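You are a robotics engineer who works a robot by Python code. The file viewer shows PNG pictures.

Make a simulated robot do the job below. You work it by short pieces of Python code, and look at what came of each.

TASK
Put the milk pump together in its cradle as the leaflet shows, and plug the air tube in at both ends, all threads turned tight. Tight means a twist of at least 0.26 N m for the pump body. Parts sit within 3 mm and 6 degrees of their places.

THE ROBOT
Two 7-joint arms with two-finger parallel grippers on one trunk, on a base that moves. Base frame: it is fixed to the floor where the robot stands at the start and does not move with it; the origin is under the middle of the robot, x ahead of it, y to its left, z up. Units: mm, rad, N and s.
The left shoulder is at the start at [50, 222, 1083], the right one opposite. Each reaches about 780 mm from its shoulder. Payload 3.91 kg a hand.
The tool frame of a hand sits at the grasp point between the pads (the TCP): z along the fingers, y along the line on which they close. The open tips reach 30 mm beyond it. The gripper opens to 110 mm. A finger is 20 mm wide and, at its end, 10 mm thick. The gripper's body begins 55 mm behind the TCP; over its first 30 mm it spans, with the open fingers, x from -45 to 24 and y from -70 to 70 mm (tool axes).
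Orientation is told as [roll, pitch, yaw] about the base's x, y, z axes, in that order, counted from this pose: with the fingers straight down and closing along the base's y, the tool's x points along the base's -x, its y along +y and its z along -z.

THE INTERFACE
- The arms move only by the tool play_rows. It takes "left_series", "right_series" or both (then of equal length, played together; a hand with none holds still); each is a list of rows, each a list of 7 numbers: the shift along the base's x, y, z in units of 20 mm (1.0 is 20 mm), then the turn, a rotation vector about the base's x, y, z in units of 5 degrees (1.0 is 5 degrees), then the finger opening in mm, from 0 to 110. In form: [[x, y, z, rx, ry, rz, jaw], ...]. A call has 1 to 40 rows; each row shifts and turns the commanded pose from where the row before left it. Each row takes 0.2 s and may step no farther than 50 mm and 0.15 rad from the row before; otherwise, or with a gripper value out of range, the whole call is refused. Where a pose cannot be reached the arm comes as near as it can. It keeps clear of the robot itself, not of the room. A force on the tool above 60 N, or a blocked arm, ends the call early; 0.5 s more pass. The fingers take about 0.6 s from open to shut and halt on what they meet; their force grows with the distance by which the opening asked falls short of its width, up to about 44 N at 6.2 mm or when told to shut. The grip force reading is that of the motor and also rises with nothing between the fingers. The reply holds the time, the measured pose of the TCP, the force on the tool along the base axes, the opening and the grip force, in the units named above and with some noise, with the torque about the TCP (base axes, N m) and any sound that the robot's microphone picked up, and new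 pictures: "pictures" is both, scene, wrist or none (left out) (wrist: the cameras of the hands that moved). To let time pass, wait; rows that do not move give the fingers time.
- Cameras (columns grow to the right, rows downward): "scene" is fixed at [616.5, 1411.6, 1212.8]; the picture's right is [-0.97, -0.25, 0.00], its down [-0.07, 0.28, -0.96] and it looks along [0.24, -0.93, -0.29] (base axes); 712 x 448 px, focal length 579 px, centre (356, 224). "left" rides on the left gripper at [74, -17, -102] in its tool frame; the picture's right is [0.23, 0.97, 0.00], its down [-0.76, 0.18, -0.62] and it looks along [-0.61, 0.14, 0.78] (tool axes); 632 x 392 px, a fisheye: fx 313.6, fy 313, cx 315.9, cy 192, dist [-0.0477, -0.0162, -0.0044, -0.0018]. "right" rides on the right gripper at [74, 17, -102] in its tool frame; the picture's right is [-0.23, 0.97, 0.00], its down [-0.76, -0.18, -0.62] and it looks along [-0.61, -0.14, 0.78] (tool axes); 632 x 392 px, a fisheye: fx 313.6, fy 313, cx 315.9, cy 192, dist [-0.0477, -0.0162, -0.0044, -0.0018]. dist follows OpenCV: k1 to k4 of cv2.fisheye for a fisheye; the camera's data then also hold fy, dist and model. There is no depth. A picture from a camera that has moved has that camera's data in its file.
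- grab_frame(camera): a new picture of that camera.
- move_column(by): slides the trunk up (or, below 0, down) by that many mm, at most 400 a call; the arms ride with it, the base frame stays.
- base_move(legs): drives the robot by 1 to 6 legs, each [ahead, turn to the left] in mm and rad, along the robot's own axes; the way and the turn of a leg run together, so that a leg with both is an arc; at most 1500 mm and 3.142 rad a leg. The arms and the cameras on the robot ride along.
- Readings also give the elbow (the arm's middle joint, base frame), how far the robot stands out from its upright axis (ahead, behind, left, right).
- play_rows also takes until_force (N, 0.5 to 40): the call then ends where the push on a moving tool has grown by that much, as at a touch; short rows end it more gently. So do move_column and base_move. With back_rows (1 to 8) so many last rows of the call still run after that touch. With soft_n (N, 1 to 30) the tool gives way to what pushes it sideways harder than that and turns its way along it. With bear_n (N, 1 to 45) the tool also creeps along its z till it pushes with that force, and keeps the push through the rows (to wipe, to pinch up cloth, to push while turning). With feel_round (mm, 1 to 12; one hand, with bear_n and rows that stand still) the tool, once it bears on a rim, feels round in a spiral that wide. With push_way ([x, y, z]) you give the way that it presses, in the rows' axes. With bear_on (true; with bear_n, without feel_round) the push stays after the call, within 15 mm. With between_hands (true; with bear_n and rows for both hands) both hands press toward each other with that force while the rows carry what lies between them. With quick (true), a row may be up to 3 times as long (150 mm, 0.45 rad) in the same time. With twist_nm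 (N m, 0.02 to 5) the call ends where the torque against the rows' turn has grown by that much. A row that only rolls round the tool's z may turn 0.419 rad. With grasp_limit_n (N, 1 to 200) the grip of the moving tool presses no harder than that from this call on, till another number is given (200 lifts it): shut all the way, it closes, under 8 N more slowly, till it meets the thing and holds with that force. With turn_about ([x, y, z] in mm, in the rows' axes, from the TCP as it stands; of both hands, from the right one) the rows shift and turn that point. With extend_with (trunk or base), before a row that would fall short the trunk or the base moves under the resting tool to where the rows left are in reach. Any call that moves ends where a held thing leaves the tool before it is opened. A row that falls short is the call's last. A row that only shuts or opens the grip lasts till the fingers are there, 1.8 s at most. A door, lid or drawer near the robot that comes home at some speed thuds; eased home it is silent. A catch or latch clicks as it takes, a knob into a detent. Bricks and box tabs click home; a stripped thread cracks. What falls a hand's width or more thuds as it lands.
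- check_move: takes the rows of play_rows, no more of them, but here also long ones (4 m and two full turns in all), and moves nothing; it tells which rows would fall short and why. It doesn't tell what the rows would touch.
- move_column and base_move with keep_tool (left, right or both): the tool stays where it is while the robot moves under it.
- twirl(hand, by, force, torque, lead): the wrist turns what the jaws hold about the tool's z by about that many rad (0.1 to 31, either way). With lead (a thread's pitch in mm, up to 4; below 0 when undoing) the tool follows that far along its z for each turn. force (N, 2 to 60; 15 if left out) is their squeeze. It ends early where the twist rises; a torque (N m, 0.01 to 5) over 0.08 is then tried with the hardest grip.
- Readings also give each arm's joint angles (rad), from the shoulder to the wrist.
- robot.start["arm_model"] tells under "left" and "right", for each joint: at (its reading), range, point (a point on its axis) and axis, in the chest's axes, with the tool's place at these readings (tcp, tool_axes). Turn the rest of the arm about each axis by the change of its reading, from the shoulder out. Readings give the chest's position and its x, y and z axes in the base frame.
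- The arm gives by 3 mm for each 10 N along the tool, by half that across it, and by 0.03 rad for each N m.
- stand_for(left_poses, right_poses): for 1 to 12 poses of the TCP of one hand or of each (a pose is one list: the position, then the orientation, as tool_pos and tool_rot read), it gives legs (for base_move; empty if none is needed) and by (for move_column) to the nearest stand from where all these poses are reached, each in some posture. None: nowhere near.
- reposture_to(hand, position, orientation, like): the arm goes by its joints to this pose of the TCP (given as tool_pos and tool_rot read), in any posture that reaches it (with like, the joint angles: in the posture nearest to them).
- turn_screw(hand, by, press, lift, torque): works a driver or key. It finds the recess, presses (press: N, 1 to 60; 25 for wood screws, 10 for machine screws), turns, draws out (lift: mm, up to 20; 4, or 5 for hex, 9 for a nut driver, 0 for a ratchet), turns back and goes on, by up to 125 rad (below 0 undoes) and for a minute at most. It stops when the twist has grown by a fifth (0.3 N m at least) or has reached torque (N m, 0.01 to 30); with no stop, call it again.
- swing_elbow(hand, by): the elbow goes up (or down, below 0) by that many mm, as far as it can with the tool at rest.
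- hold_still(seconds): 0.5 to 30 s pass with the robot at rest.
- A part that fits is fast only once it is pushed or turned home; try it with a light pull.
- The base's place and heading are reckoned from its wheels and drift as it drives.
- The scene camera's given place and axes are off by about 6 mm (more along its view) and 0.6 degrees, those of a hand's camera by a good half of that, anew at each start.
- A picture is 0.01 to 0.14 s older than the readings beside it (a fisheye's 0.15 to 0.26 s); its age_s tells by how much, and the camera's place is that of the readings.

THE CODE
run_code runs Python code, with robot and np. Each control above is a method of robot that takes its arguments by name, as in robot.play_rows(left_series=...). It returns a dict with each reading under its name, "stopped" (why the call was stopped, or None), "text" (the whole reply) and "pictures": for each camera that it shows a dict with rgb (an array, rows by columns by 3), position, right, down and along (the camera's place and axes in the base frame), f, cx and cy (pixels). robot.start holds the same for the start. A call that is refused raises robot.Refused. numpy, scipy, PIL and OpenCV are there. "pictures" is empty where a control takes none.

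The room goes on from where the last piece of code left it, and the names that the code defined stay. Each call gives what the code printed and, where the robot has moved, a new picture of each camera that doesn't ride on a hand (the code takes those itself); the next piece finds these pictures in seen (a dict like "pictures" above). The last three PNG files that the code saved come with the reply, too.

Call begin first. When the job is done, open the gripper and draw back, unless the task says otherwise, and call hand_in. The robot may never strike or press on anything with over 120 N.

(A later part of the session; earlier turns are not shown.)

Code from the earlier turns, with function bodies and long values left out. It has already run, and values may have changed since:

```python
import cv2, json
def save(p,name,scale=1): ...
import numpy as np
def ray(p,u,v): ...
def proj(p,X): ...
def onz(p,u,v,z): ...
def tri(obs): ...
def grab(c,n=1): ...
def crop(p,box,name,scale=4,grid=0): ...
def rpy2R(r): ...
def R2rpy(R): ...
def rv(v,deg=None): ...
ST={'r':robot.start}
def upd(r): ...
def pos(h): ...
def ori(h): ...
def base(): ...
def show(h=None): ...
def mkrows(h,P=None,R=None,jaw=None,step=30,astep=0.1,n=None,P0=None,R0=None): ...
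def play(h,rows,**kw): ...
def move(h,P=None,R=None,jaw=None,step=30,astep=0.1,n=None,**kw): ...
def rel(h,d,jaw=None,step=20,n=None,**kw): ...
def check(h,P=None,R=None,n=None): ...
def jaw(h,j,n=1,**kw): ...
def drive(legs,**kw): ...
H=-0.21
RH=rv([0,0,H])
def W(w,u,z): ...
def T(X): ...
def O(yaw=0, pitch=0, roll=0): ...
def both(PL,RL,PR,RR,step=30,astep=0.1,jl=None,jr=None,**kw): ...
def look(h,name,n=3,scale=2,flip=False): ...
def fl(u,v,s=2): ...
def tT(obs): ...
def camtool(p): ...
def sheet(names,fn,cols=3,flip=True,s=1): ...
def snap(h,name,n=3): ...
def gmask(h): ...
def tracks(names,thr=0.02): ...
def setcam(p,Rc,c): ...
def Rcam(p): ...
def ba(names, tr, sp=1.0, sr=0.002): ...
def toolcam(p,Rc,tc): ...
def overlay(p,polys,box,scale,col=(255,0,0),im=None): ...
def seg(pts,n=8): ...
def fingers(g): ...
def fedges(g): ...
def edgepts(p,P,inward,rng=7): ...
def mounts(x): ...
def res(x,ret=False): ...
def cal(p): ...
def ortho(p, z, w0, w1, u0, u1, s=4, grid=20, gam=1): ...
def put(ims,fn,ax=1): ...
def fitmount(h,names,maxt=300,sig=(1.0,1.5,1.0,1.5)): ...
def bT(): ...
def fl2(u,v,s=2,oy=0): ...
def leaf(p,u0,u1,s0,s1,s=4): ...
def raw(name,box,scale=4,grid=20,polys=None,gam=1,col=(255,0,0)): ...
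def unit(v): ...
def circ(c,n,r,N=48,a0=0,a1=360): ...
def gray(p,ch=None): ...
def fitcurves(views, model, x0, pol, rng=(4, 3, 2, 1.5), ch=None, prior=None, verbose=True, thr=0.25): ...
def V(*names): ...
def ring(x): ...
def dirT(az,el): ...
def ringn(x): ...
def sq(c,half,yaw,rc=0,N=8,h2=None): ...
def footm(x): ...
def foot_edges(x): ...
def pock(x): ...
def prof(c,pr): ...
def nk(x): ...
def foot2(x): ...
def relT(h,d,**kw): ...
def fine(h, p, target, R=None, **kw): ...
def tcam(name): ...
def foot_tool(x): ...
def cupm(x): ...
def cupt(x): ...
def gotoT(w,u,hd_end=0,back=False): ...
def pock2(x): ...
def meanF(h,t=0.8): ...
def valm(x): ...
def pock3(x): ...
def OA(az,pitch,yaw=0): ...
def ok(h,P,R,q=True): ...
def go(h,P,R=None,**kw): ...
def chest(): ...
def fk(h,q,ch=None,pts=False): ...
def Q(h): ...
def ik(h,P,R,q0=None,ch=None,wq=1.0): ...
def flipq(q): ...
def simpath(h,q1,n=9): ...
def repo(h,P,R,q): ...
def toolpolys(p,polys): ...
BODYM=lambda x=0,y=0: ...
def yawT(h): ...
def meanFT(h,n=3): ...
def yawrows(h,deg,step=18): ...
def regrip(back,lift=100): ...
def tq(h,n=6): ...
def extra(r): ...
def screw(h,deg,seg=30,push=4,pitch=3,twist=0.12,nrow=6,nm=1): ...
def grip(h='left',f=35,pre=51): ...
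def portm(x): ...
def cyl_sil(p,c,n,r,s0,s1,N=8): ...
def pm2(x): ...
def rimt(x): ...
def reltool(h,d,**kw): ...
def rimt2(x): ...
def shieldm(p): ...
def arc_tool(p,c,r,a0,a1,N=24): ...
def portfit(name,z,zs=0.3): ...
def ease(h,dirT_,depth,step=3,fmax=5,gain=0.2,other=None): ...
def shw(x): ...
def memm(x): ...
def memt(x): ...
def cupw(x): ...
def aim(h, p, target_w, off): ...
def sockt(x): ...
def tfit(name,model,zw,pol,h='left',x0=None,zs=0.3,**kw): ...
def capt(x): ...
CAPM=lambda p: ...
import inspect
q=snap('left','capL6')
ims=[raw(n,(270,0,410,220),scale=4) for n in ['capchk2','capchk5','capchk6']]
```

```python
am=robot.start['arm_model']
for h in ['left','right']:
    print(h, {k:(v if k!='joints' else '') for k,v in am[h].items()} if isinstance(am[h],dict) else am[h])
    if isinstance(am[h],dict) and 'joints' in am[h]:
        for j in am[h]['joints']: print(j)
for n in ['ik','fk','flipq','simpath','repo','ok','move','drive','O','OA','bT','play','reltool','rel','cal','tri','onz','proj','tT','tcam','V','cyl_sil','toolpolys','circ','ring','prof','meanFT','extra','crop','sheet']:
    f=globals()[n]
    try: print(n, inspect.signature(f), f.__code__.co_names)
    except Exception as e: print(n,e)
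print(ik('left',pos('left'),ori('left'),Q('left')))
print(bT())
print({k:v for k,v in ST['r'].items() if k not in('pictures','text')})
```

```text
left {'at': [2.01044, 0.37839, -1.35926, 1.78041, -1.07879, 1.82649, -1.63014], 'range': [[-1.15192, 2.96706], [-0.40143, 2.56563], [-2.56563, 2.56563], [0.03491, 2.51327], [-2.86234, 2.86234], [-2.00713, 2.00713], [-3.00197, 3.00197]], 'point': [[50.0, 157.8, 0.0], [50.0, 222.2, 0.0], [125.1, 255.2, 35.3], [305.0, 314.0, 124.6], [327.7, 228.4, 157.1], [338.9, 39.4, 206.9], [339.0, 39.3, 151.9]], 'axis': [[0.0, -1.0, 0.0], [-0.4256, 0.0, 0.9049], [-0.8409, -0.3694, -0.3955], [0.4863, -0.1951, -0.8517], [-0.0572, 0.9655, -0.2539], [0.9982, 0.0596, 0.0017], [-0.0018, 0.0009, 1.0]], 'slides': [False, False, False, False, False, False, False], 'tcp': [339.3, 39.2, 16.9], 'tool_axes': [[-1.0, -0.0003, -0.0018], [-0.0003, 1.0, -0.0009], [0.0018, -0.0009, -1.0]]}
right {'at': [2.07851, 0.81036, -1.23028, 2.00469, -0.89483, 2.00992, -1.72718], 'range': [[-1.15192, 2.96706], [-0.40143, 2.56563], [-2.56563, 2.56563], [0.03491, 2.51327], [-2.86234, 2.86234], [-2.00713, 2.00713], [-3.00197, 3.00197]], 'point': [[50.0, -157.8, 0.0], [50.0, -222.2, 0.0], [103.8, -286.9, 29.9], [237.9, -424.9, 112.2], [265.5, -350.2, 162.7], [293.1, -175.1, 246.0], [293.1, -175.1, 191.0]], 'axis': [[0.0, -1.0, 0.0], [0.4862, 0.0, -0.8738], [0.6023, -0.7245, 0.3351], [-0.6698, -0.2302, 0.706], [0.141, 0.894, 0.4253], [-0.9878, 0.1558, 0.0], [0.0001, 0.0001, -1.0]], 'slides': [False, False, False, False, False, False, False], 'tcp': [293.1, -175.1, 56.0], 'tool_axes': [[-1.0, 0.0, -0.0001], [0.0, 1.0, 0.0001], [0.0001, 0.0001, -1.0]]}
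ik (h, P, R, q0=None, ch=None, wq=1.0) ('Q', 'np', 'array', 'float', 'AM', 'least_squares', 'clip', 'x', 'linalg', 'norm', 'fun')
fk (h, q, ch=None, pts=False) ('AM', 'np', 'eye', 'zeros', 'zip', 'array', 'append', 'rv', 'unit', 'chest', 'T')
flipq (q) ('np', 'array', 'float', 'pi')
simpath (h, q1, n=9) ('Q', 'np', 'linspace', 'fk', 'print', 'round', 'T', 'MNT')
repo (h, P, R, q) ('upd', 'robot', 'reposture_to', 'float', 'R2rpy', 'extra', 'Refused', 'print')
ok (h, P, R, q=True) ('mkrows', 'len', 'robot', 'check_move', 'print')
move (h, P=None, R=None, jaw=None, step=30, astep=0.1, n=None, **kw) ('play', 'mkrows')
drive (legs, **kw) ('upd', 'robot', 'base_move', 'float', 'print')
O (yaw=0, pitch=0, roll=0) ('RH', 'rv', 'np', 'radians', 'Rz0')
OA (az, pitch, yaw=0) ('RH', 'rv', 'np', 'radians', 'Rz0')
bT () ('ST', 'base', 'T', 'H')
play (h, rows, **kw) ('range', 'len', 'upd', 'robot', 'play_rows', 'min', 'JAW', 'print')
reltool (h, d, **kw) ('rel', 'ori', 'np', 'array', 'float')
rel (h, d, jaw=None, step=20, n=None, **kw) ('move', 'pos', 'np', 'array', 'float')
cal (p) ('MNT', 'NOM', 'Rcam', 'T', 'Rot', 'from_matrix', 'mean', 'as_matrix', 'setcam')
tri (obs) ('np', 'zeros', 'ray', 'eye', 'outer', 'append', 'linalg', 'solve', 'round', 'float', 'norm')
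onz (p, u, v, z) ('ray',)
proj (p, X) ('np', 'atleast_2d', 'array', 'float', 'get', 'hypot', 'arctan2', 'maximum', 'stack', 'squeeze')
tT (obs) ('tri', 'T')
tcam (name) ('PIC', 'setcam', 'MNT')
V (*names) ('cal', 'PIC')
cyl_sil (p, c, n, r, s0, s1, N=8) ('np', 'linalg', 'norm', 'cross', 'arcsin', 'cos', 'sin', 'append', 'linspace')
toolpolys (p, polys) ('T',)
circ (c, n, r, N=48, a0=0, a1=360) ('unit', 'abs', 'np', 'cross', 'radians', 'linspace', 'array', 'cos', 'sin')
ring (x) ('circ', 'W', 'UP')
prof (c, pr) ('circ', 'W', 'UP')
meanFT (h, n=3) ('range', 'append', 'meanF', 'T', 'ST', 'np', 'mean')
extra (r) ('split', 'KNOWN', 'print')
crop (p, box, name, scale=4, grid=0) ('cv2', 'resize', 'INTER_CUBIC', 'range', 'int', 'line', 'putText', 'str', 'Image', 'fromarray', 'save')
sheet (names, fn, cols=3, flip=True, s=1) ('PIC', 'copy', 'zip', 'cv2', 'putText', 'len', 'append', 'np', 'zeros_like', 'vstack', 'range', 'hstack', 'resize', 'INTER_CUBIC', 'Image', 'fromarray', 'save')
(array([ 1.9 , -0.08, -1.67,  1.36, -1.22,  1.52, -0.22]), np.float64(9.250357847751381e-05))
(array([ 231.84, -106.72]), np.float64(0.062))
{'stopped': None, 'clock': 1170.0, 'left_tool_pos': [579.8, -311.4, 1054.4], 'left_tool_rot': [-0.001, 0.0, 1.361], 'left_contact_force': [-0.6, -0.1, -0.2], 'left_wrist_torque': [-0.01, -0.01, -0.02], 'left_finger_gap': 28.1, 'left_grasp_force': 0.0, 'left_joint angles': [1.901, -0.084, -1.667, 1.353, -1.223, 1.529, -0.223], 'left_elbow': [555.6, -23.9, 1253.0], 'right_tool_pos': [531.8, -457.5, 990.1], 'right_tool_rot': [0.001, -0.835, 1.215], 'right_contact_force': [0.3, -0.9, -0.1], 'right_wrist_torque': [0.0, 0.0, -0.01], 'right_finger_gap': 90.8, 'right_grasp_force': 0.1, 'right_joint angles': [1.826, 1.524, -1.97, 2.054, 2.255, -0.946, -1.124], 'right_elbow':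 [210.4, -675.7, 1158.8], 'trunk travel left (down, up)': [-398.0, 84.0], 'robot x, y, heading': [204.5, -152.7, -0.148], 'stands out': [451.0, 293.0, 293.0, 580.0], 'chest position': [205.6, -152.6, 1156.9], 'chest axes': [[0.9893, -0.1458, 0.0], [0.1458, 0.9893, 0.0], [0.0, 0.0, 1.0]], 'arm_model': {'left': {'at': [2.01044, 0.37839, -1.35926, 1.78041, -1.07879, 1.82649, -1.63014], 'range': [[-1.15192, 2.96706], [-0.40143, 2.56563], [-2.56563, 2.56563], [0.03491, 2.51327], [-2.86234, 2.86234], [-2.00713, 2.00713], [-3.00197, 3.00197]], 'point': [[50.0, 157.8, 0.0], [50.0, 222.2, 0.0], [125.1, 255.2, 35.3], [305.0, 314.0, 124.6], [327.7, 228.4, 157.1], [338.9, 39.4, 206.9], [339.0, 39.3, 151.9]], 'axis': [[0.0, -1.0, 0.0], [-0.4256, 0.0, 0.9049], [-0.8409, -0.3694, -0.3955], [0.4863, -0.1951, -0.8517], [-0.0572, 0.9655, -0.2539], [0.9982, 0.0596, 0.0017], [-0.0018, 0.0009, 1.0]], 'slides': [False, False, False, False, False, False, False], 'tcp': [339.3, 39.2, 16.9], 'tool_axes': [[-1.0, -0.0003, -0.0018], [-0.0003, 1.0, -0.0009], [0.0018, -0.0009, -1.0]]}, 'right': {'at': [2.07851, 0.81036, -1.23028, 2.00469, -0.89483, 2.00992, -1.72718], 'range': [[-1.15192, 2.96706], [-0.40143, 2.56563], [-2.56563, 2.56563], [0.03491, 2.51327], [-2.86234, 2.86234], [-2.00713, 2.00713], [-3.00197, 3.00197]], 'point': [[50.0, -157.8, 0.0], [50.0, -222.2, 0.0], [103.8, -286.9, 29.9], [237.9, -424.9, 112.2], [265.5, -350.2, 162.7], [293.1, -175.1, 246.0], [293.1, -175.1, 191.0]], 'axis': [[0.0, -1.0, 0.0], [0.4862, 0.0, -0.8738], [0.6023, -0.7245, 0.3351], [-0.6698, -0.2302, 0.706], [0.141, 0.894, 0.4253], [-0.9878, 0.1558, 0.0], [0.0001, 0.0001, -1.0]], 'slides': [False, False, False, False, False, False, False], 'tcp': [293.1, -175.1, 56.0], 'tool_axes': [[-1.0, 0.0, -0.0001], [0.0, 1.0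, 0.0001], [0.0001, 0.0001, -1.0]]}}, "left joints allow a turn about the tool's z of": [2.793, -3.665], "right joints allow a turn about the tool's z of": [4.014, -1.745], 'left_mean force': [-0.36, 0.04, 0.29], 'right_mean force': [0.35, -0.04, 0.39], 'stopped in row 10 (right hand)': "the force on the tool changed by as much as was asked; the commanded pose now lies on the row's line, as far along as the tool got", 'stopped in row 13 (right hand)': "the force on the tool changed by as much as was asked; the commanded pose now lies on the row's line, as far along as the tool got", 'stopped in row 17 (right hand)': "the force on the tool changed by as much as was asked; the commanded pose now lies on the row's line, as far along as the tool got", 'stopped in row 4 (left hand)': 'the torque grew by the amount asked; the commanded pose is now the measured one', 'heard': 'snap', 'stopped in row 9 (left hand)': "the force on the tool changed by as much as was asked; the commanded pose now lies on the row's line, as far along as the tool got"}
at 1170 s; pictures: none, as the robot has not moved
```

```python
from scipy.optimize import least_squares
from scipy.spatial.transform import Rotation as Rot
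AMx={h:{k:np.array(v,float) for k,v in am[h].items()} for h in am}
def rod(a,t):
    K=np.array([[0,-a[2],a[1]],[a[2],0,-a[0]],[-a[1],a[0],0]]); return np.eye(3)+np.sin(t)*K+(1-np.cos(t))*K@K
for h in AMx: AMx[h]['axis']/=np.linalg.norm(AMx[h]['axis'],axis=1)[:,None]
def fkc(h,q):
    m=AMx[h]; R=np.eye(3); t=np.zeros(3); pts=[]
    for i in range(7):
        pts.append(R@m['point'][i]+t)
        Ri=rod(m['axis'][i],q[i]-m['at'][i]); t=R@(m['point'][i]-Ri@m['point'][i])+t; R=R@Ri
    return R@m['tcp']+t, R@m['tool_axes'].T, np.array(pts)
def chestof(b):
    return np.array(W(b[0],b[1],b[3])), rod(np.array([0,0,1.]),H+b[2])
P_,R_,_=fkc('left',Q('left')); c,Rc=chestof((231.8,-106.7,.062,1156.9))
print(c+Rc@P_, pos('left'), np.round(Rc@R_-ori('left'),3))
def ikb(h,PT,R,b,q0,wm=3):
    c,Rc=chestof(b); P=Rc.T@(np.array(W(*PT))-c); Rl=Rc.T@R; rg=AMx[h]['range']; mid=rg.mean(1); hw=(rg[:,1]-rg[:,0])/2
    def f(q):
        p,r,_=fkc(h,q)
        return np.r_[(p-P),200*Rot.from_matrix(r@Rl.T).as_rotvec(),wm*((q-mid)/hw)**3,0.3*(q-q0)]
    s=least_squares(f,np.clip(q0,rg[:,0]+1e-3,rg[:,1]-1e-3),bounds=(rg[:,0],rg[:,1]),max_nfev=60)
    q=s.x; e=np.linalg.norm(s.fun[:6]); mg=np.minimum(q-rg[:,0],rg[:,1]-q)
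    pts=fkc(h,q)[2]
    return q,e,mg.min(),int(mg.argmin())+1,pts
qL=np.array([1.5,.4,-1.2,1.5,-1.0,1.6,-1.6]); qR=np.array([1.5,.6,-1.2,1.5,2.1,-1.6,-1.9])
print(np.round(RH.T@O(180,-25),2))
for b in [(231,-107,.6,1156),(231,0,.45,1156),(231,100,.3,1156),(231,200,.06,1156),(231,260,.06,1156),(231,260,.06,1230),(231,100,.3,1230)]:
    a=ikb('left',(578,325,812),O(180,-25),b,qL); c_=ikb('right',(578,200,812),O(180,-25),b,qR)
    print(b,'L',np.round(a[0],2),round(a[1],1),round(a[2],2),a[3],' R',np.round(c_[0],2),round(c_[1],1),round(c_[2],2),c_[3])
```

```text
[ 578.26 -312.92 1054.51] [ 579.8 -311.4 1054.4] [[-0.  0. -0.]
 [ 0.  0.  0.]
 [-0.  0.  0.]]
[[ 0.91 -0.   -0.42]
 [-0.   -1.   -0.  ]
 [-0.42  0.   -0.91]]
(231, -107, 0.6, 1156) L [ 1.3   0.   -1.74  0.38 -1.6   1.68 -0.19] 0.2 0.32 6  R [ 1.19 -0.06 -1.48  0.77  1.65 -1.45 -1.77] 0.1 0.35 2
(231, 0, 0.45, 1156) L [ 1.39  0.3  -1.88  1.11 -1.41  1.58  0.36] 0.0 0.43 6  R [ 1.18  0.15 -1.57  1.21  1.67 -1.42 -1.67] 0.0 0.55 2
(231, 100, 0.3, 1156) L [ 1.38  0.37 -1.87  1.38 -1.39  1.51  0.7 ] 0.0 0.5 6  R [ 1.2   0.28 -1.63  1.45  1.67 -1.42 -1.71] 0.0 0.59 6
(231, 200, 0.06, 1156) L [ 1.33  0.48 -1.81  1.59 -1.41  1.44  1.03] 0.0 0.57 6  R [ 1.23  0.28 -1.69  1.49  1.68 -1.46 -1.89] 0.0 0.55 6
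(231, 260, 0.06, 1156) L [ 1.32  0.3  -1.81  1.5  -1.39  1.43  1.11] 0.0 0.58 6  R [ 1.24  0.47 -1.7   1.62  1.67 -1.46 -1.94] 0.0 0.55 6
(231, 260, 0.06, 1230) L [ 1.13  0.25 -1.77  1.31 -1.54  1.39  1.01] 0.0 0.61 6  R [ 1.05  0.41 -1.67  1.44  1.53 -1.41 -2.05] 0.0 0.6 6
(231, 100, 0.3, 1230) L [ 1.18  0.3  -1.81  1.18 -1.54  1.47  0.61] 0.0 0.54 6  R [ 1.02  0.22 -1.59  1.26  1.53 -1.38 -1.84] 0.0 0.62 2
at 1170 s; pictures: none, as the robot has not moved
```

```python
def tcp_for(contactT,R,ct=(5,0,27)):
    return T(np.array(W(*contactT))-R@np.array(ct,float))
print(np.round(RH.T@OA(0,65,180),2))
def best(h,PT,R,b,q0s):
    res=[ikb(h,PT,R,b,np.array(q0,float)) for q0 in q0s]
    return res
for b in [(231,0,-.3,1156),(231,0,-.6,1156),(180,0,-.3,1156),(180,0,-.5,1156),(231,-107,0,1156),(130,-107,-.2,1156),(130,-200,0,1156)]:
    print(b)
    for az in (0,-20):
        R=OA(az,65,180); PT=tcp_for((632,-184,1008),R)
        a=ikb('left',PT,R,b,np.array([1,.5,-1.2,1.8,-1.2,.8,.9])); c,Rc=chestof(b)
        print('  L az',az,np.round(a[0],2),round(a[1],1),round(a[2],2),a[3],'wrist(chest)',np.round(a[4][5]),'elb',np.round(a[4][3]))
    for az in (-20,0,30,60):
        R=OA(az,65,180); PT=tcp_for((649,-330,887),R)
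        a=ikb('right',PT,R,b,np.array([1,.8,-1.2,1.8,2.,-.6,-1.7]))
        print('  R az',az,np.round(a[0],2),round(a[1],1),round(a[2],2),a[3],'wrist(chest)',np.round(a[4][5]),'elb',np.round(a[4][3]))
```

```text
[[ 0.42 -0.    0.91]
 [-0.   -1.    0.  ]
 [ 0.91 -0.   -0.42]]
(231, 0, -0.3, 1156)
  L az 0 [ 1.94 -0.29 -2.    1.8  -2.13  1.8   2.39] 0.1 0.11 2 wrist(chest) [ 248. -116.  -61.] elb [315. 120.  92.]
  L az -20 [ 1.91 -0.08 -2.01  2.06 -2.44  1.65  2.25] 0.1 0.32 2 wrist(chest) [239. -47. -61.] elb [331. 180.  91.]
  R az -20 [ 0.59  0.88 -1.17  2.16 -0.25 -1.24 -1.71] 0.0 0.35 4 wrist(chest) [ 298. -182. -182.] elb [ 170. -440. -165.]
  R az 0 [ 0.7   1.12 -1.27  2.14 -0.17 -0.72 -1.74] 0.0 0.37 4 wrist(chest) [ 307. -251. -182.] elb [ 149. -481. -109.]
  R az 30 [ 0.88  1.22 -1.38  1.87 -0.97  0.14 -1.02] 0.0 0.64 4 wrist(chest) [ 362. -338. -182.] elb [ 146. -495.  -73.]
  R az 60 [ 0.85  1.01 -1.13  1.41 -0.7   0.95 -1.56] 0.0 1.06 6 wrist(chest) [ 453. -386. -182.] elb [ 185. -465. -108.]
(231, 0, -0.6, 1156)
  L az 0 [ 2.07 -0.11 -2.16  2.02 -1.91  1.8   2.65] 0.1 0.21 6 wrist(chest) [271. -38. -61.] elb [313. 173. 132.]
  L az -20 [ 2.03  0.1  -2.16  2.28 -2.3   1.75  2.5 ] 0.1 0.24 4 wrist(chest) [242.  25. -61.] elb [322. 234. 122.]
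  R az -20 [ 0.87  0.55 -1.41  1.93 -0.15 -1.12 -1.79] 0.0 0.59 4 wrist(chest) [ 339.  -86. -182.] elb [ 253. -361. -168.]
  R az 0 [ 1.03  0.73 -1.54  1.9   0.   -0.63 -1.88] 0.0 0.61 4 wrist(chest) [ 367. -149. -182.] elb [ 251. -406. -121.]
  R az 30 [ 1.    0.76 -1.38  1.61 -1.2   0.36 -0.87] 0.0 0.91 4 wrist(chest) [ 445. -216. -182.] elb [ 245. -414. -119.]
  R az 60 [ 1.1   0.52 -1.31  1.03 -0.75  1.11 -1.58] 0.0 0.9 6 wrist(chest) [ 547. -235. -182.] elb [ 291. -353. -118.]
(180, 0, -0.3, 1156)
  L az 0 [ 1.89 -0.19 -2.02  1.73 -2.24  1.73  2.27] 0.1 0.21 2 wrist(chest) [ 296. -101.  -61.] elb [327. 148.  82.]
  L az -20 [ 1.86  0.04 -2.02  1.98 -2.54  1.55  2.12] 0.1 0.32 5 wrist(chest) [288. -32. -61.] elb [338. 216.  77.]
  R az -20 [ 0.76  0.78 -1.25  1.99 -0.17 -1.19 -1.71] 0.0 0.52 4 wrist(chest) [ 347. -167. -182.] elb [ 208. -419. -159.]
  R az 0 [ 0.86  0.99 -1.36  1.98 -0.07 -0.7  -1.78] 0.0 0.54 4 wrist(chest) [ 356. -235. -182.] elb [ 188. -461. -114.]
  R az 30 [ 0.96  1.07 -1.38  1.7  -1.07  0.2  -0.9 ] 0.0 0.81 4 wrist(chest) [ 411. -323. -182.] elb [ 183. -474.  -89.]
  R az 60 [ 0.97  0.85 -1.19  1.18 -0.7   1.01 -1.57] 0.0 1.0 6 wrist(chest) [ 502. -371. -182.] elb [ 228. -433. -112.]
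(180, 0, -0.5, 1156)
  L az 0 [ 1.98 -0.04 -2.13  1.89 -2.12  1.75  2.44] 0.1 0.25 6 wrist(chest) [310. -40. -61.] elb [326. 193. 109.]
  L az -20 [ 1.92  0.21 -2.11  2.14 -2.49  1.65  2.25] 0.1 0.36 6 wrist(chest) [288.  25. -61.] elb [330. 267.  92.]
  R az -20 [ 0.91  0.54 -1.39  1.81 -0.11 -1.11 -1.76] 0.0 0.7 4 wrist(chest) [ 373.  -95. -182.] elb [ 261. -360. -160.]
  R az 0 [ 1.04  0.72 -1.52  1.8   0.03 -0.63 -1.86] 0.0 0.71 4 wrist(chest) [ 395. -160. -182.] elb [ 255. -404. -118.]
  R az 30 [ 1.03  0.76 -1.38  1.51 -1.14  0.34 -0.9 ] 0.0 1.01 4 wrist(chest) [ 466. -235. -182.] elb [ 249. -412. -114.]
  R az 60 [ 1.12  0.49 -1.3   0.87 -0.72  1.13 -1.61] 0.0 0.84 4 wrist(chest) [ 565. -263. -182.] elb [ 297. -345. -114.]
(231, -107, 0, 1156)
  L az 0 [ 1.94 -0.23 -1.97  2.04 -2.31  1.75  2.36] 0.1 0.17 2 wrist(chest) [202. -77. -61.] elb [318. 135.  97.]
  L az -20 [ 1.86  0.03 -1.99  2.24 -2.67  1.56  2.12] 0.1 0.19 5 wrist(chest) [214.  -9. -61.] elb [338. 213.  76.]
  R az -20 [ 0.1   0.68 -0.83  2.34 -0.57 -1.54 -1.87] 0.1 0.17 4 wrist(chest) [ 231. -155. -182.] elb [  86. -398. -238.]
  R az 0 [ 0.27  1.11 -1.04  2.4  -0.41 -1.18 -1.65] 0.1 0.11 4 wrist(chest) [ 219. -223. -182.] elb [  99. -482. -139.]
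  R az 30 [ 0.32  1.44 -1.04  2.26 -0.52 -0.35 -1.48] 0.0 0.25 4 wrist(chest) [ 246. -322. -182.] elb [  77. -515.  -49.]
  R az 60 [ 0.34  1.39 -0.87  1.92 -0.52  0.46 -1.63] 0.0 0.59 4 wrist(chest) [ 319. -395. -182.] elb [  85. -512.  -59.]
(130, -107, -0.2, 1156)
  L az 0 [ 1.9   0.09 -2.08  1.96 -2.42  1.63  2.22] 0.1 0.38 6 wrist(chest) [313. -15. -61.] elb [335. 231.  88.]
  L az -20 [ 1.73  0.41 -1.95  2.14 -2.78  1.41  1.88] 0.1 0.09 5 wrist(chest) [311.  54. -61.] elb [328. 325.  38.]
  R az -20 [ 0.71  0.49 -1.18  1.86 -0.27 -1.4  -1.78] 0.0 0.61 6 wrist(chest) [ 356.  -86. -182.] elb [ 232. -346. -201.]
  R az 0 [ 0.87  0.75 -1.37  1.94 -0.1  -0.99 -1.77] 0.0 0.57 4 wrist(chest) [ 358. -155. -182.] elb [ 229. -411. -146.]
  R az 30 [ 1.21  0.93 -1.73  1.78  0.03 -0.2  -1.83] 0.0 0.73 4 wrist(chest) [ 404. -247. -182.] elb [ 230. -449.  -70.]
  R az 60 [ 0.96  0.8  -1.21  1.35 -0.82  0.75 -1.37] 0.0 1.17 4 wrist(chest) [ 490. -304. -182.] elb [ 234. -423. -121.]
(130, -200, 0, 1156)
  L az 0 [ 1.85  0.22 -2.05  2.07 -2.61  1.53  2.09] 0.1 0.26 5 wrist(chest) [303.  16. -61.] elb [335. 270.  73.]
  L az -20 [ 1.67  0.55 -1.9   2.18 -2.86  1.2   1.71] 0.3 0.0 5 wrist(chest) [315.  84. -60.] elb [313. 361.  19.]
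  R az -20 [ 0.55  0.38 -1.06  1.91 -0.45 -1.61 -1.82] 0.1 0.39 6 wrist(chest) [ 332.  -62. -182.] elb [ 206. -316. -236.]
  R az 0 [ 0.69  0.69 -1.25  2.05 -0.23 -1.28 -1.76] 0.0 0.46 4 wrist(chest) [ 320. -130. -182.] elb [ 210. -397. -182.]
  R az 30 [ 0.93  1.   -1.46  2.01 -0.04 -0.53 -1.85] 0.0 0.5 4 wrist(chest) [ 347. -229. -182.] elb [ 194. -462. -104.]
  R az 60 [ 0.89  1.   -1.27  1.69 -0.96  0.4  -1.12] 0.0 0.83 4 wrist(chest) [ 420. -302. -182.] elb [ 191. -462. -107.]
at 1170 s; pictures: none, as the robot has not moved
```

```python
rng_=np.random.default_rng(0)
def multi(h,PT,R,b,n=12):
    rg=AMx[h]['range']; out=[]
    for i in range(n):
        q0=rg[:,0]+(rg[:,1]-rg[:,0])*(0.15+0.7*rng_.random(7))
        a=ikb(h,PT,R,b,q0)
        if a[1]<1 and not any(np.abs(a[0]-o[0]).max()<0.4 for o in out): out.append(a)
    return sorted(out,key=lambda a:-a[2])
for b in [(180,0,-.5,1156),(180,0,-.5,1235),(130,-107,-.2,1156),(130,-107,-.2,1235),(130,-107,-.45,1235)]:
    print(b)
    for az in (0,-15):
        R=OA(az,65,180); PT=tcp_for((632,-184,1008),R)
        for a in multi('left',PT,R,b,10)[:3]:
            print('  L az',az,np.round(a[0],2),round(a[2],2),a[3],'wrist',np.round(a[4][5]),'elb',np.round(a[4][3]))
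```

```text
(180, 0, -0.5, 1156)
  L az 0 [ 1.98 -0.04 -2.13  1.89 -2.12  1.76  2.44] 0.25 6 wrist [310. -40. -61.] elb [327. 194. 108.]
  L az 0 [ 0.49 -0.21 -0.83  1.89 -0.92 -1.86 -2.3 ] 0.15 6 wrist [310. -40. -61.] elb [ 197.  147. -249.]
  L az 0 [ 0.42 -0.27 -0.78  1.89  2.14  1.78  0.78] 0.13 2 wrist [310. -40. -61.] elb [ 177.  129. -253.]
  L az -15 [ 1.95  0.13 -2.12  2.09 -2.39  1.68  2.32] 0.33 6 wrist [292.   8. -61.] elb [330. 245. 100.]
  L az -15 [ 0.34 -0.17 -0.74  2.09  2.36  1.64  0.61] 0.23 2 wrist [292.   8. -61.] elb [ 161.  159. -270.]
  L az -15 [ 0.51  0.   -0.87  2.09 -0.62 -1.8  -2.34] 0.21 6 wrist [292.   8. -61.] elb [ 208.  207. -253.]
(180, 0, -0.5, 1235)
  L az 0 [ 0.35 -0.13 -0.87  1.8  -0.93 -1.71 -2.1 ] 0.28 2 wrist [ 310.  -40. -140.] elb [ 162.  170. -271.]
  L az 0 [ 0.27 -0.2  -0.79  1.8   2.12  1.62  0.98] 0.2 2 wrist [ 310.  -40. -140.] elb [ 140.  150. -275.]
  L az 0 [ 1.71 -0.05 -2.18  1.8  -2.33  1.81  2.48] 0.19 6 wrist [ 310.  -40. -140.] elb [345. 191.  31.]
  L az -15 [ 0.37  0.09 -0.92  1.99 -0.68 -1.61 -2.16] 0.4 6 wrist [ 292.    8. -140.] elb [ 168.  232. -274.]
  L az -15 [ 0.19 -0.07 -0.76  1.99  2.32  1.45  0.81] 0.33 2 wrist [ 292.    8. -140.] elb [ 121.  188. -288.]
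  L az -15 [ 1.71  0.1  -2.2   1.99 -2.6   1.72  2.37] 0.27 5 wrist [ 292.    8. -140.] elb [347. 236.  29.]
(130, -107, -0.2, 1156)
  L az 0 [ 1.9   0.09 -2.08  1.96 -2.42  1.63  2.22] 0.38 6 wrist [313. -15. -61.] elb [335. 231.  88.]
  L az 0 [ 1.83  0.12 -2.02  1.96  0.67 -1.68 -0.98] 0.33 6 wrist [313. -15. -61.] elb [340. 241.  69.]
  L az 0 [ 0.43 -0.19 -0.76  1.96  2.41  1.62  0.67] 0.21 2 wrist [312. -15. -61.] elb [ 184.  153. -257.]
  L az -15 [ 1.49  0.41 -1.72  2.11  0.29 -1.6  -1.43] 0.41 4 wrist [309.  37. -61.] elb [330. 322. -25.]
  L az -15 [ 0.36 -0.1  -0.65  2.11  2.69  1.47  0.46] 0.18 5 wrist [309.  37. -61.] elb [ 170.  179. -270.]
  L az -15 [ 1.81  0.32 -2.02  2.11 -2.69  1.48  2.  ] 0.17 5 wrist [309.  37. -61.] elb [332. 298.  60.]
(130, -107, -0.2, 1235)
  L az 0 [ 0.52  0.08 -1.02  1.87 -0.57 -1.62 -2.06] 0.38 6 wrist [ 313.  -15. -140.] elb [ 207.  228. -254.]
  L az 0 [ 0.28 -0.11 -0.79  1.87  2.36  1.43  0.84] 0.29 2 wrist [ 312.  -15. -140.] elb [ 146.  176. -279.]
  L az 0 [ 1.68  0.06 -2.16  1.87 -2.61  1.65  2.28] 0.25 5 wrist [ 313.  -15. -140.] elb [348. 223.  20.]
  L az -15 [ 0.79  0.38 -1.28  2.01 -0.21 -1.5  -1.87] 0.5 4 wrist [ 309.   37. -140.] elb [ 255.  315. -195.]
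  L az -15 [ 0.24  0.02 -0.71  2.01  2.64  1.25  0.63] 0.23 5 wrist [ 309.   37. -140.] elb [ 134.  214. -286.]
  L az -15 [ 1.67  0.24 -2.18  2.01 -2.86  1.47  2.15] 0.0 5 wrist [ 309.   37. -140.] elb [343. 276.  18.]
(130, -107, -0.45, 1235)
  L az 0 [ 0.26  0.14 -0.72  2.07 -0.75 -1.62 -2.2 ] 0.39 6 wrist [ 307.   63. -140.] elb [ 140.  250. -283.]
  L az 0 [ 0.12 -0.04 -0.57  2.07  2.27  1.45  0.79] 0.36 2 wrist [ 307.   63. -140.] elb [ 104.  200. -293.]
  L az 0 [ 1.71  0.3  -2.24  2.07 -2.58  1.79  2.42] 0.22 6 wrist [ 307.   63. -140.] elb [338. 295.  29.]
  L az -15 [ 0.44  0.52 -0.92  2.21 -0.37 -1.56 -2.01] 0.3 4 wrist [ 290.  112. -140.] elb [ 173.  358. -236.]
  L az -15 [ 1.74  0.46 -2.31  2.21 -2.86  1.62  2.29] 0.0 5 wrist [ 290.  112. -140.] elb [321. 342.  32.]
at 1170 s; pictures: none, as the robot has not moved
```

```python
go('left',(632,-184,1110),O(90,0))
go('left',(540,60,1100),O(175,0),jaw=40)
go('right',(560,-400,1040),OA(82,30))
go('right',(520,-380,1080),O(100,0),jaw=40)
go('right',(520,-330,1080),O(180,0))
show('left'); show('right')
```

```text
left pos [542.8, -52.9, 1098.4] rot [0.0, -0.002, 2.849] F [-0.5, 0.5, 0.2] T [0.01, 0.0, 0.0] gap 40.2 gf 0.1 q [2.241, 0.794, -1.806, 2.166, -1.045, 1.531, 1.161] elb [493.0, 231.9, 1293.0]
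  stopped: None | base [204.5, -152.7, -0.148] chest z 1156.7 out [421.0, 293.0, 485.0, 554.0] t 1180.9
right pos [440.3, -428.2, 1082.7] rot [0.001, 0.001, 2.93] F [-0.1, -0.3, 0.7] T [0.03, -0.02, 0.0] gap 40.3 gf 0.0 q [2.032, 1.23, -1.553, 2.391, 2.012, -1.761, -1.871] elb [288.4, -666.2, 1209.1]
  stopped: None | base [204.5, -152.7, -0.148] chest z 1156.7 out [421.0, 293.0, 485.0, 554.0] t 1180.9
at 1181 s; pictures: scene
```

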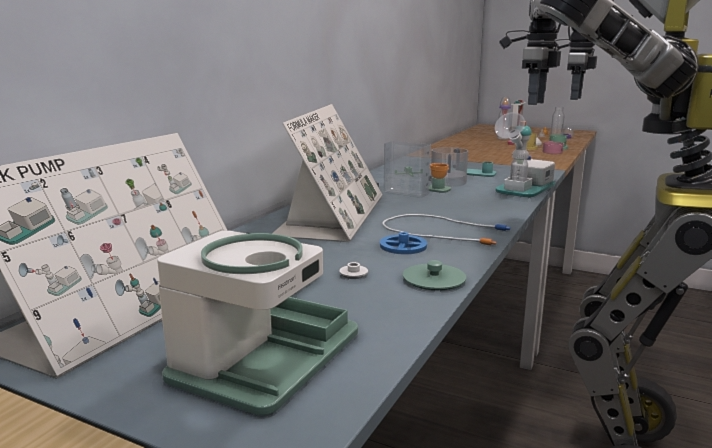

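```python
go('right',(620,-345,1060),O(180,0),jaw=70)
go('right',(620,-345,960),O(180,0))
p=snap('right','mot1')
go('right',(590,-345,940),O(180,20))
q=snap('right','mot2')
put([cv2.resize(p['rgb'],None,fx=1.5,fy=1.5,interpolation=cv2.INTER_CUBIC),cv2.resize(q['rgb'],None,fx=1.5,fy=1.5,interpolation=cv2.INTER_CUBIC)],'a.png',1)
vs=V('mot1','mot2')
put([ortho(v,869,540,740,-400,-200,4,20) for v in vs],'b.png',1)
```

```text
at 1186 s; pictures: scene, a.png, b.png
```

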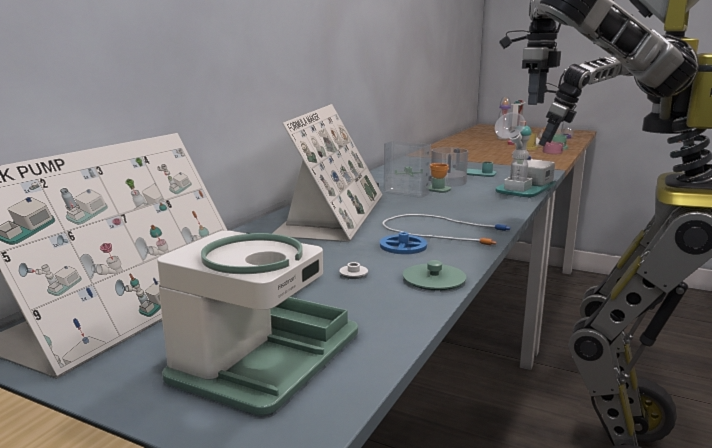

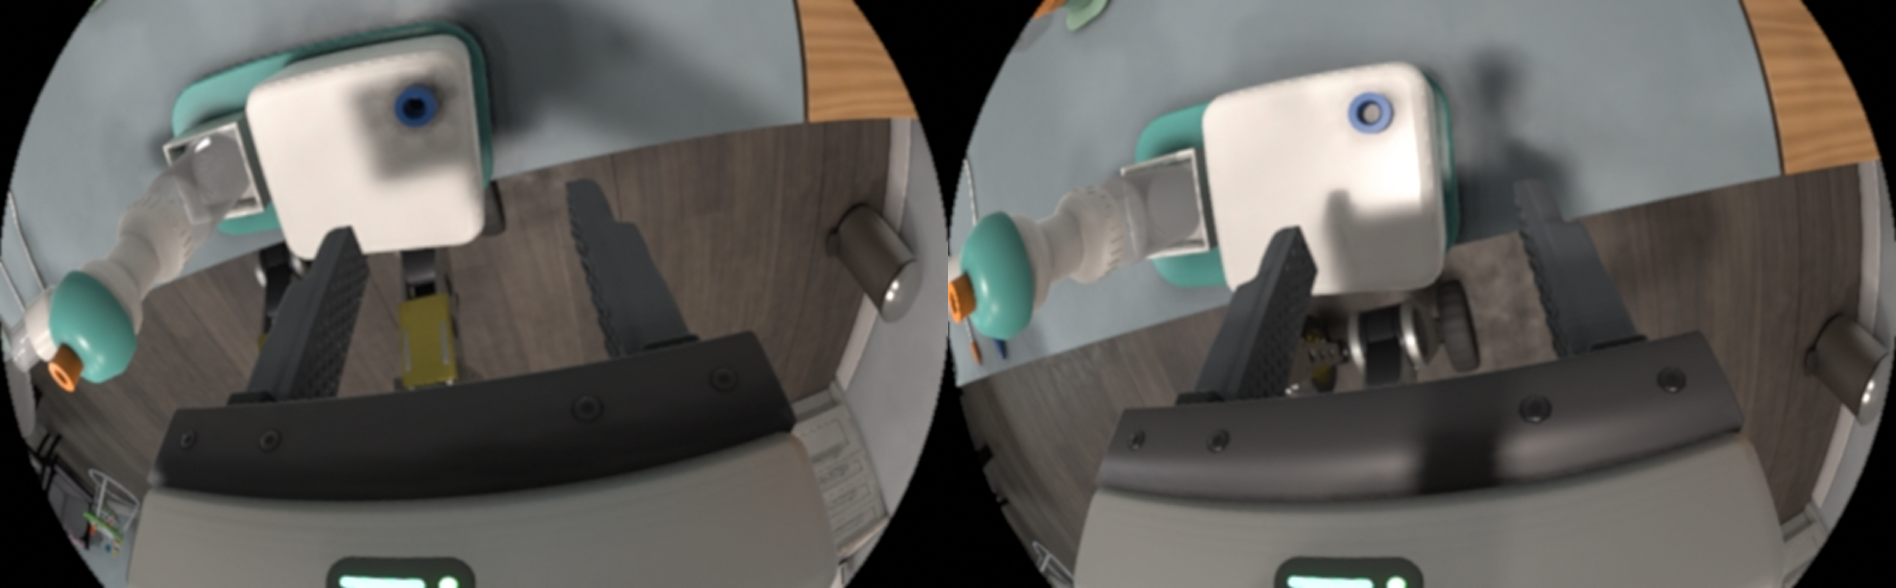

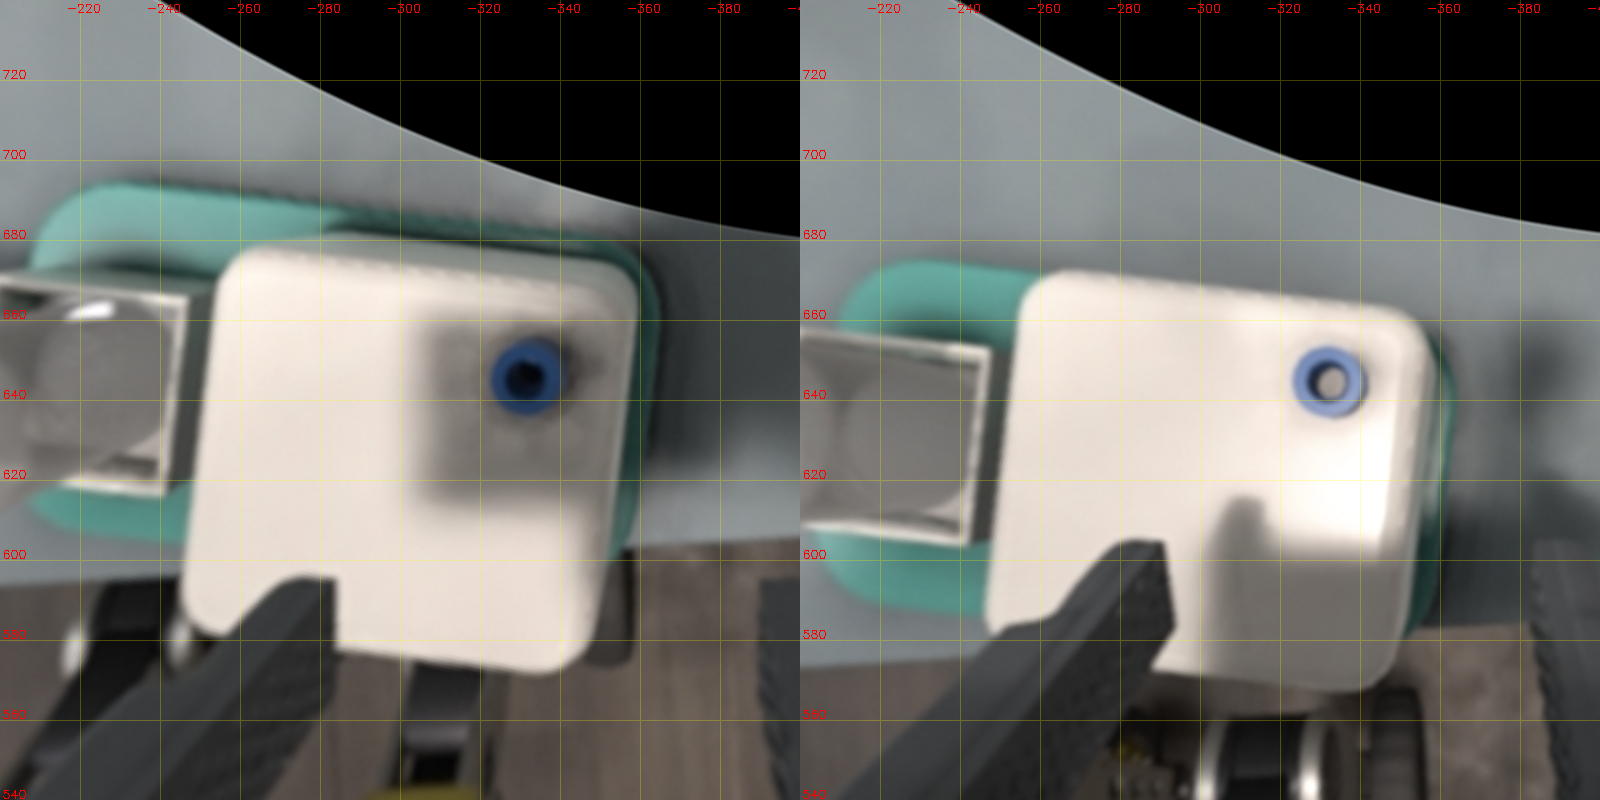

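```python
import dis
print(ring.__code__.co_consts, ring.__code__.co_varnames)
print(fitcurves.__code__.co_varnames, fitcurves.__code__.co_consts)
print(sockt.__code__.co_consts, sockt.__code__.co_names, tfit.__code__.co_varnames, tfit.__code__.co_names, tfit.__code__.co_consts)
def centroid(v,z,c,rad=14,kind='blue'):
    s=8; im=ortho(v,z,c[0]-rad,c[0]+rad,c[1]-rad,c[1]+rad,s,1000)
    return np.array(im)
put([centroid(v,869,(645,-332)) for v in vs],'b.png',1)
go('right',(520,-330,1080),O(180,0),jaw=40)
```

```text
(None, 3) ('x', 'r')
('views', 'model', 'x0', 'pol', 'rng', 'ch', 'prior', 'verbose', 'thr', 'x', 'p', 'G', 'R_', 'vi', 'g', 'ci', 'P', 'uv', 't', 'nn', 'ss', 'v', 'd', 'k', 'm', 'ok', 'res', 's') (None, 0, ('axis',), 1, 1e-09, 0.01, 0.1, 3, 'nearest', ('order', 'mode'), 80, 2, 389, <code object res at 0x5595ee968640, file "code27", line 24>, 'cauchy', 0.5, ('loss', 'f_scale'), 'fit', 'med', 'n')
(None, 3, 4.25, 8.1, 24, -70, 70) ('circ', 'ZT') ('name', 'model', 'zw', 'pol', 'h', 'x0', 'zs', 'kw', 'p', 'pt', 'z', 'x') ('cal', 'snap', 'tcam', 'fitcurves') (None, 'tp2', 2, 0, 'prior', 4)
at 1188 s; pictures: scene, b.png
```

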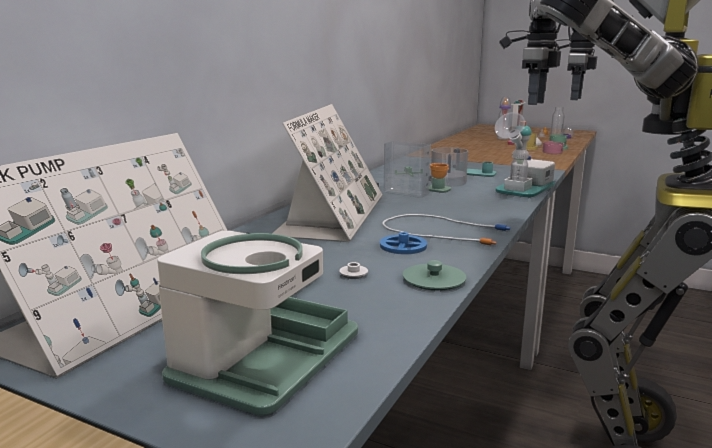

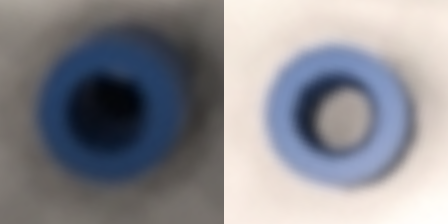

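```python
print(bT())
drive([[-150,0],[0,0.70],[175,0],[0,-0.28]])
print(bT()); show('left'); show('right'); print(T(pos('left')),T(pos('right')))
p=snap('left','pl0'); q=snap('right','pr0')
put([cv2.resize(p['rgb'],None,fx=1.5,fy=1.5,interpolation=cv2.INTER_CUBIC),cv2.resize(q['rgb'],None,fx=1.5,fy=1.5,interpolation=cv2.INTER_CUBIC)],'a.png',1)
```

```text
(array([ 231.84, -106.72]), np.float64(0.062))
drive None [208.5, -34.6, 0.265]
(array([211.13,   9.62]), np.float64(0.475))
left pos [476.3, 190.0, 1098.2] rot [0.001, -0.003, -3.02] F [-0.2, 0.2, 0.4] T [-0.03, 0.03, 0.02] gap 40.2 gf 0.1 q [2.241, 0.792, -1.805, 2.166, -1.044, 1.532, 1.162] elb [317.0, 427.0, 1289.5]
  stopped: None | base [208.5, -34.6, 0.265] chest z 1155.1 out [421.0, 293.0, 485.0, 554.0] t 1193.5
right pos [535.3, -195.9, 1079.7] rot [0.005, 0.0, -2.937] F [0.9, -0.6, 0.1] T [0.03, 0.03, -0.02] gap 40.0 gf 0.0 q [2.023, 1.23, -1.545, 2.391, 2.009, -1.766, -1.874] elb [487.7, -474.8, 1205.4]
  stopped: None | base [208.5, -34.6, 0.265] chest z 1155.1 out [421.0, 293.0, 485.0, 554.0] t 1193.5
[ 426.23  285.12 1098.2 ] [ 564.38  -80.01 1079.7 ]
at 1195 s; pictures: scene, a.png
```

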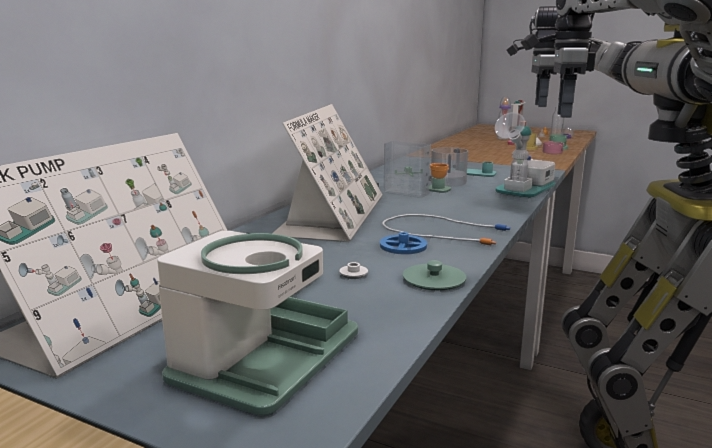

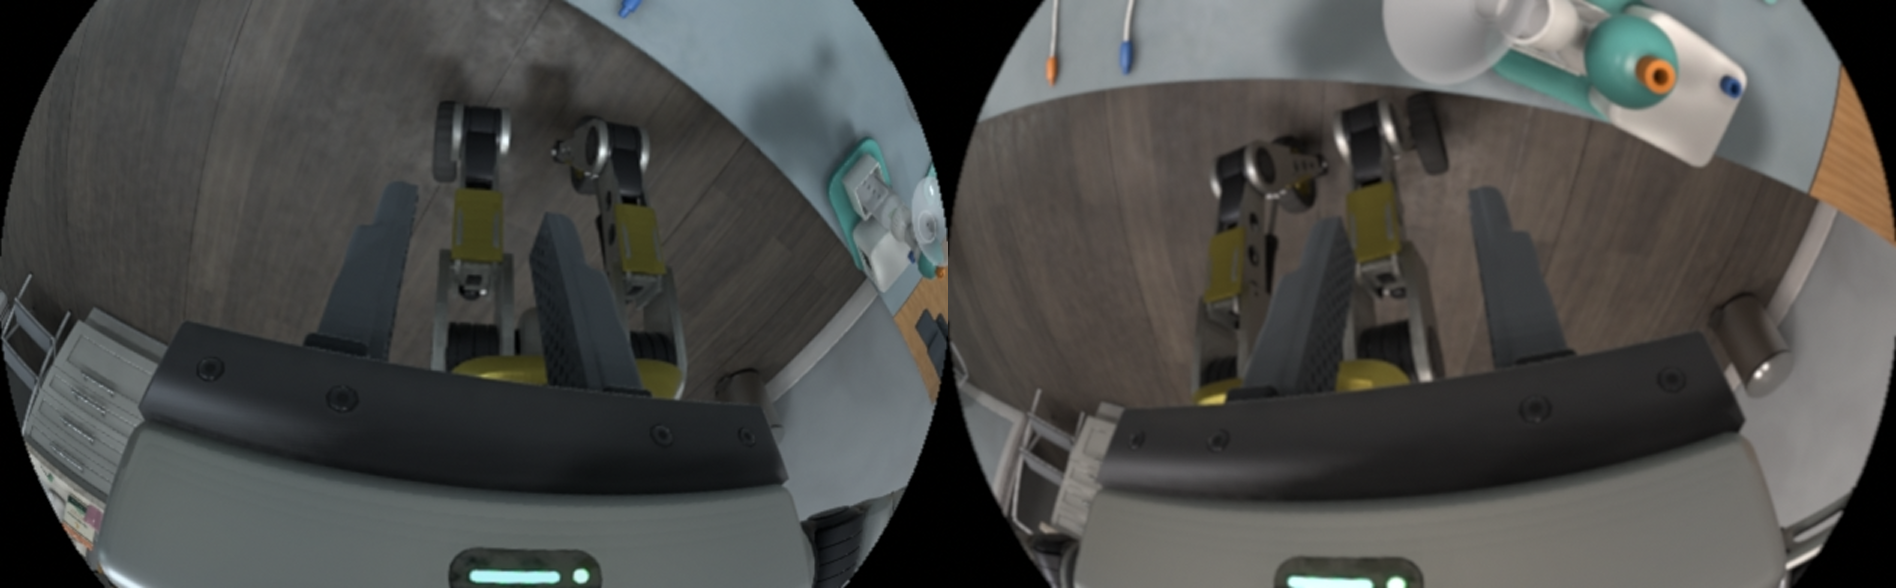

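```python
go('left',(530,300,1000),O(180,15))
go('left',(535,300,900),O(180,25),jaw=60)
p=snap('left','pl1')
go('left',(545,215,870),O(180,20))
p2=snap('left','pl2')
go('left',(545,335,870),O(180,20))
p3=snap('left','pl3')
show('left')
vs=V('pl1','pl2','pl3')
put([v['rgb'] for v in vs],'a.png',1)
put([ortho(vs[1],786,520,640,150,250,7,10),ortho(vs[2],786,520,640,280,380,7,10)],'b.png',1)
put([ortho(vs[0],786,500,700,150,380,4,20)],'c.png',1)
```

```text
left pos [602.8, 215.9, 871.0] rot [0.0, 0.349, 2.931] F [0.5, -0.4, -0.2] T [-0.03, 0.0, 0.01] gap 60.1 gf 0.1 q [1.696, 0.716, -2.105, 1.955, -1.962, 0.883, 0.925] elb [374.9, 429.5, 1175.7]
  stopped: None | base [208.5, -34.7, 0.263] chest z 1156.4 out [504.0, 293.0, 474.0, 555.0] t 1203.3
at 1203 s; pictures: scene, a.png, b.png, c.png
```

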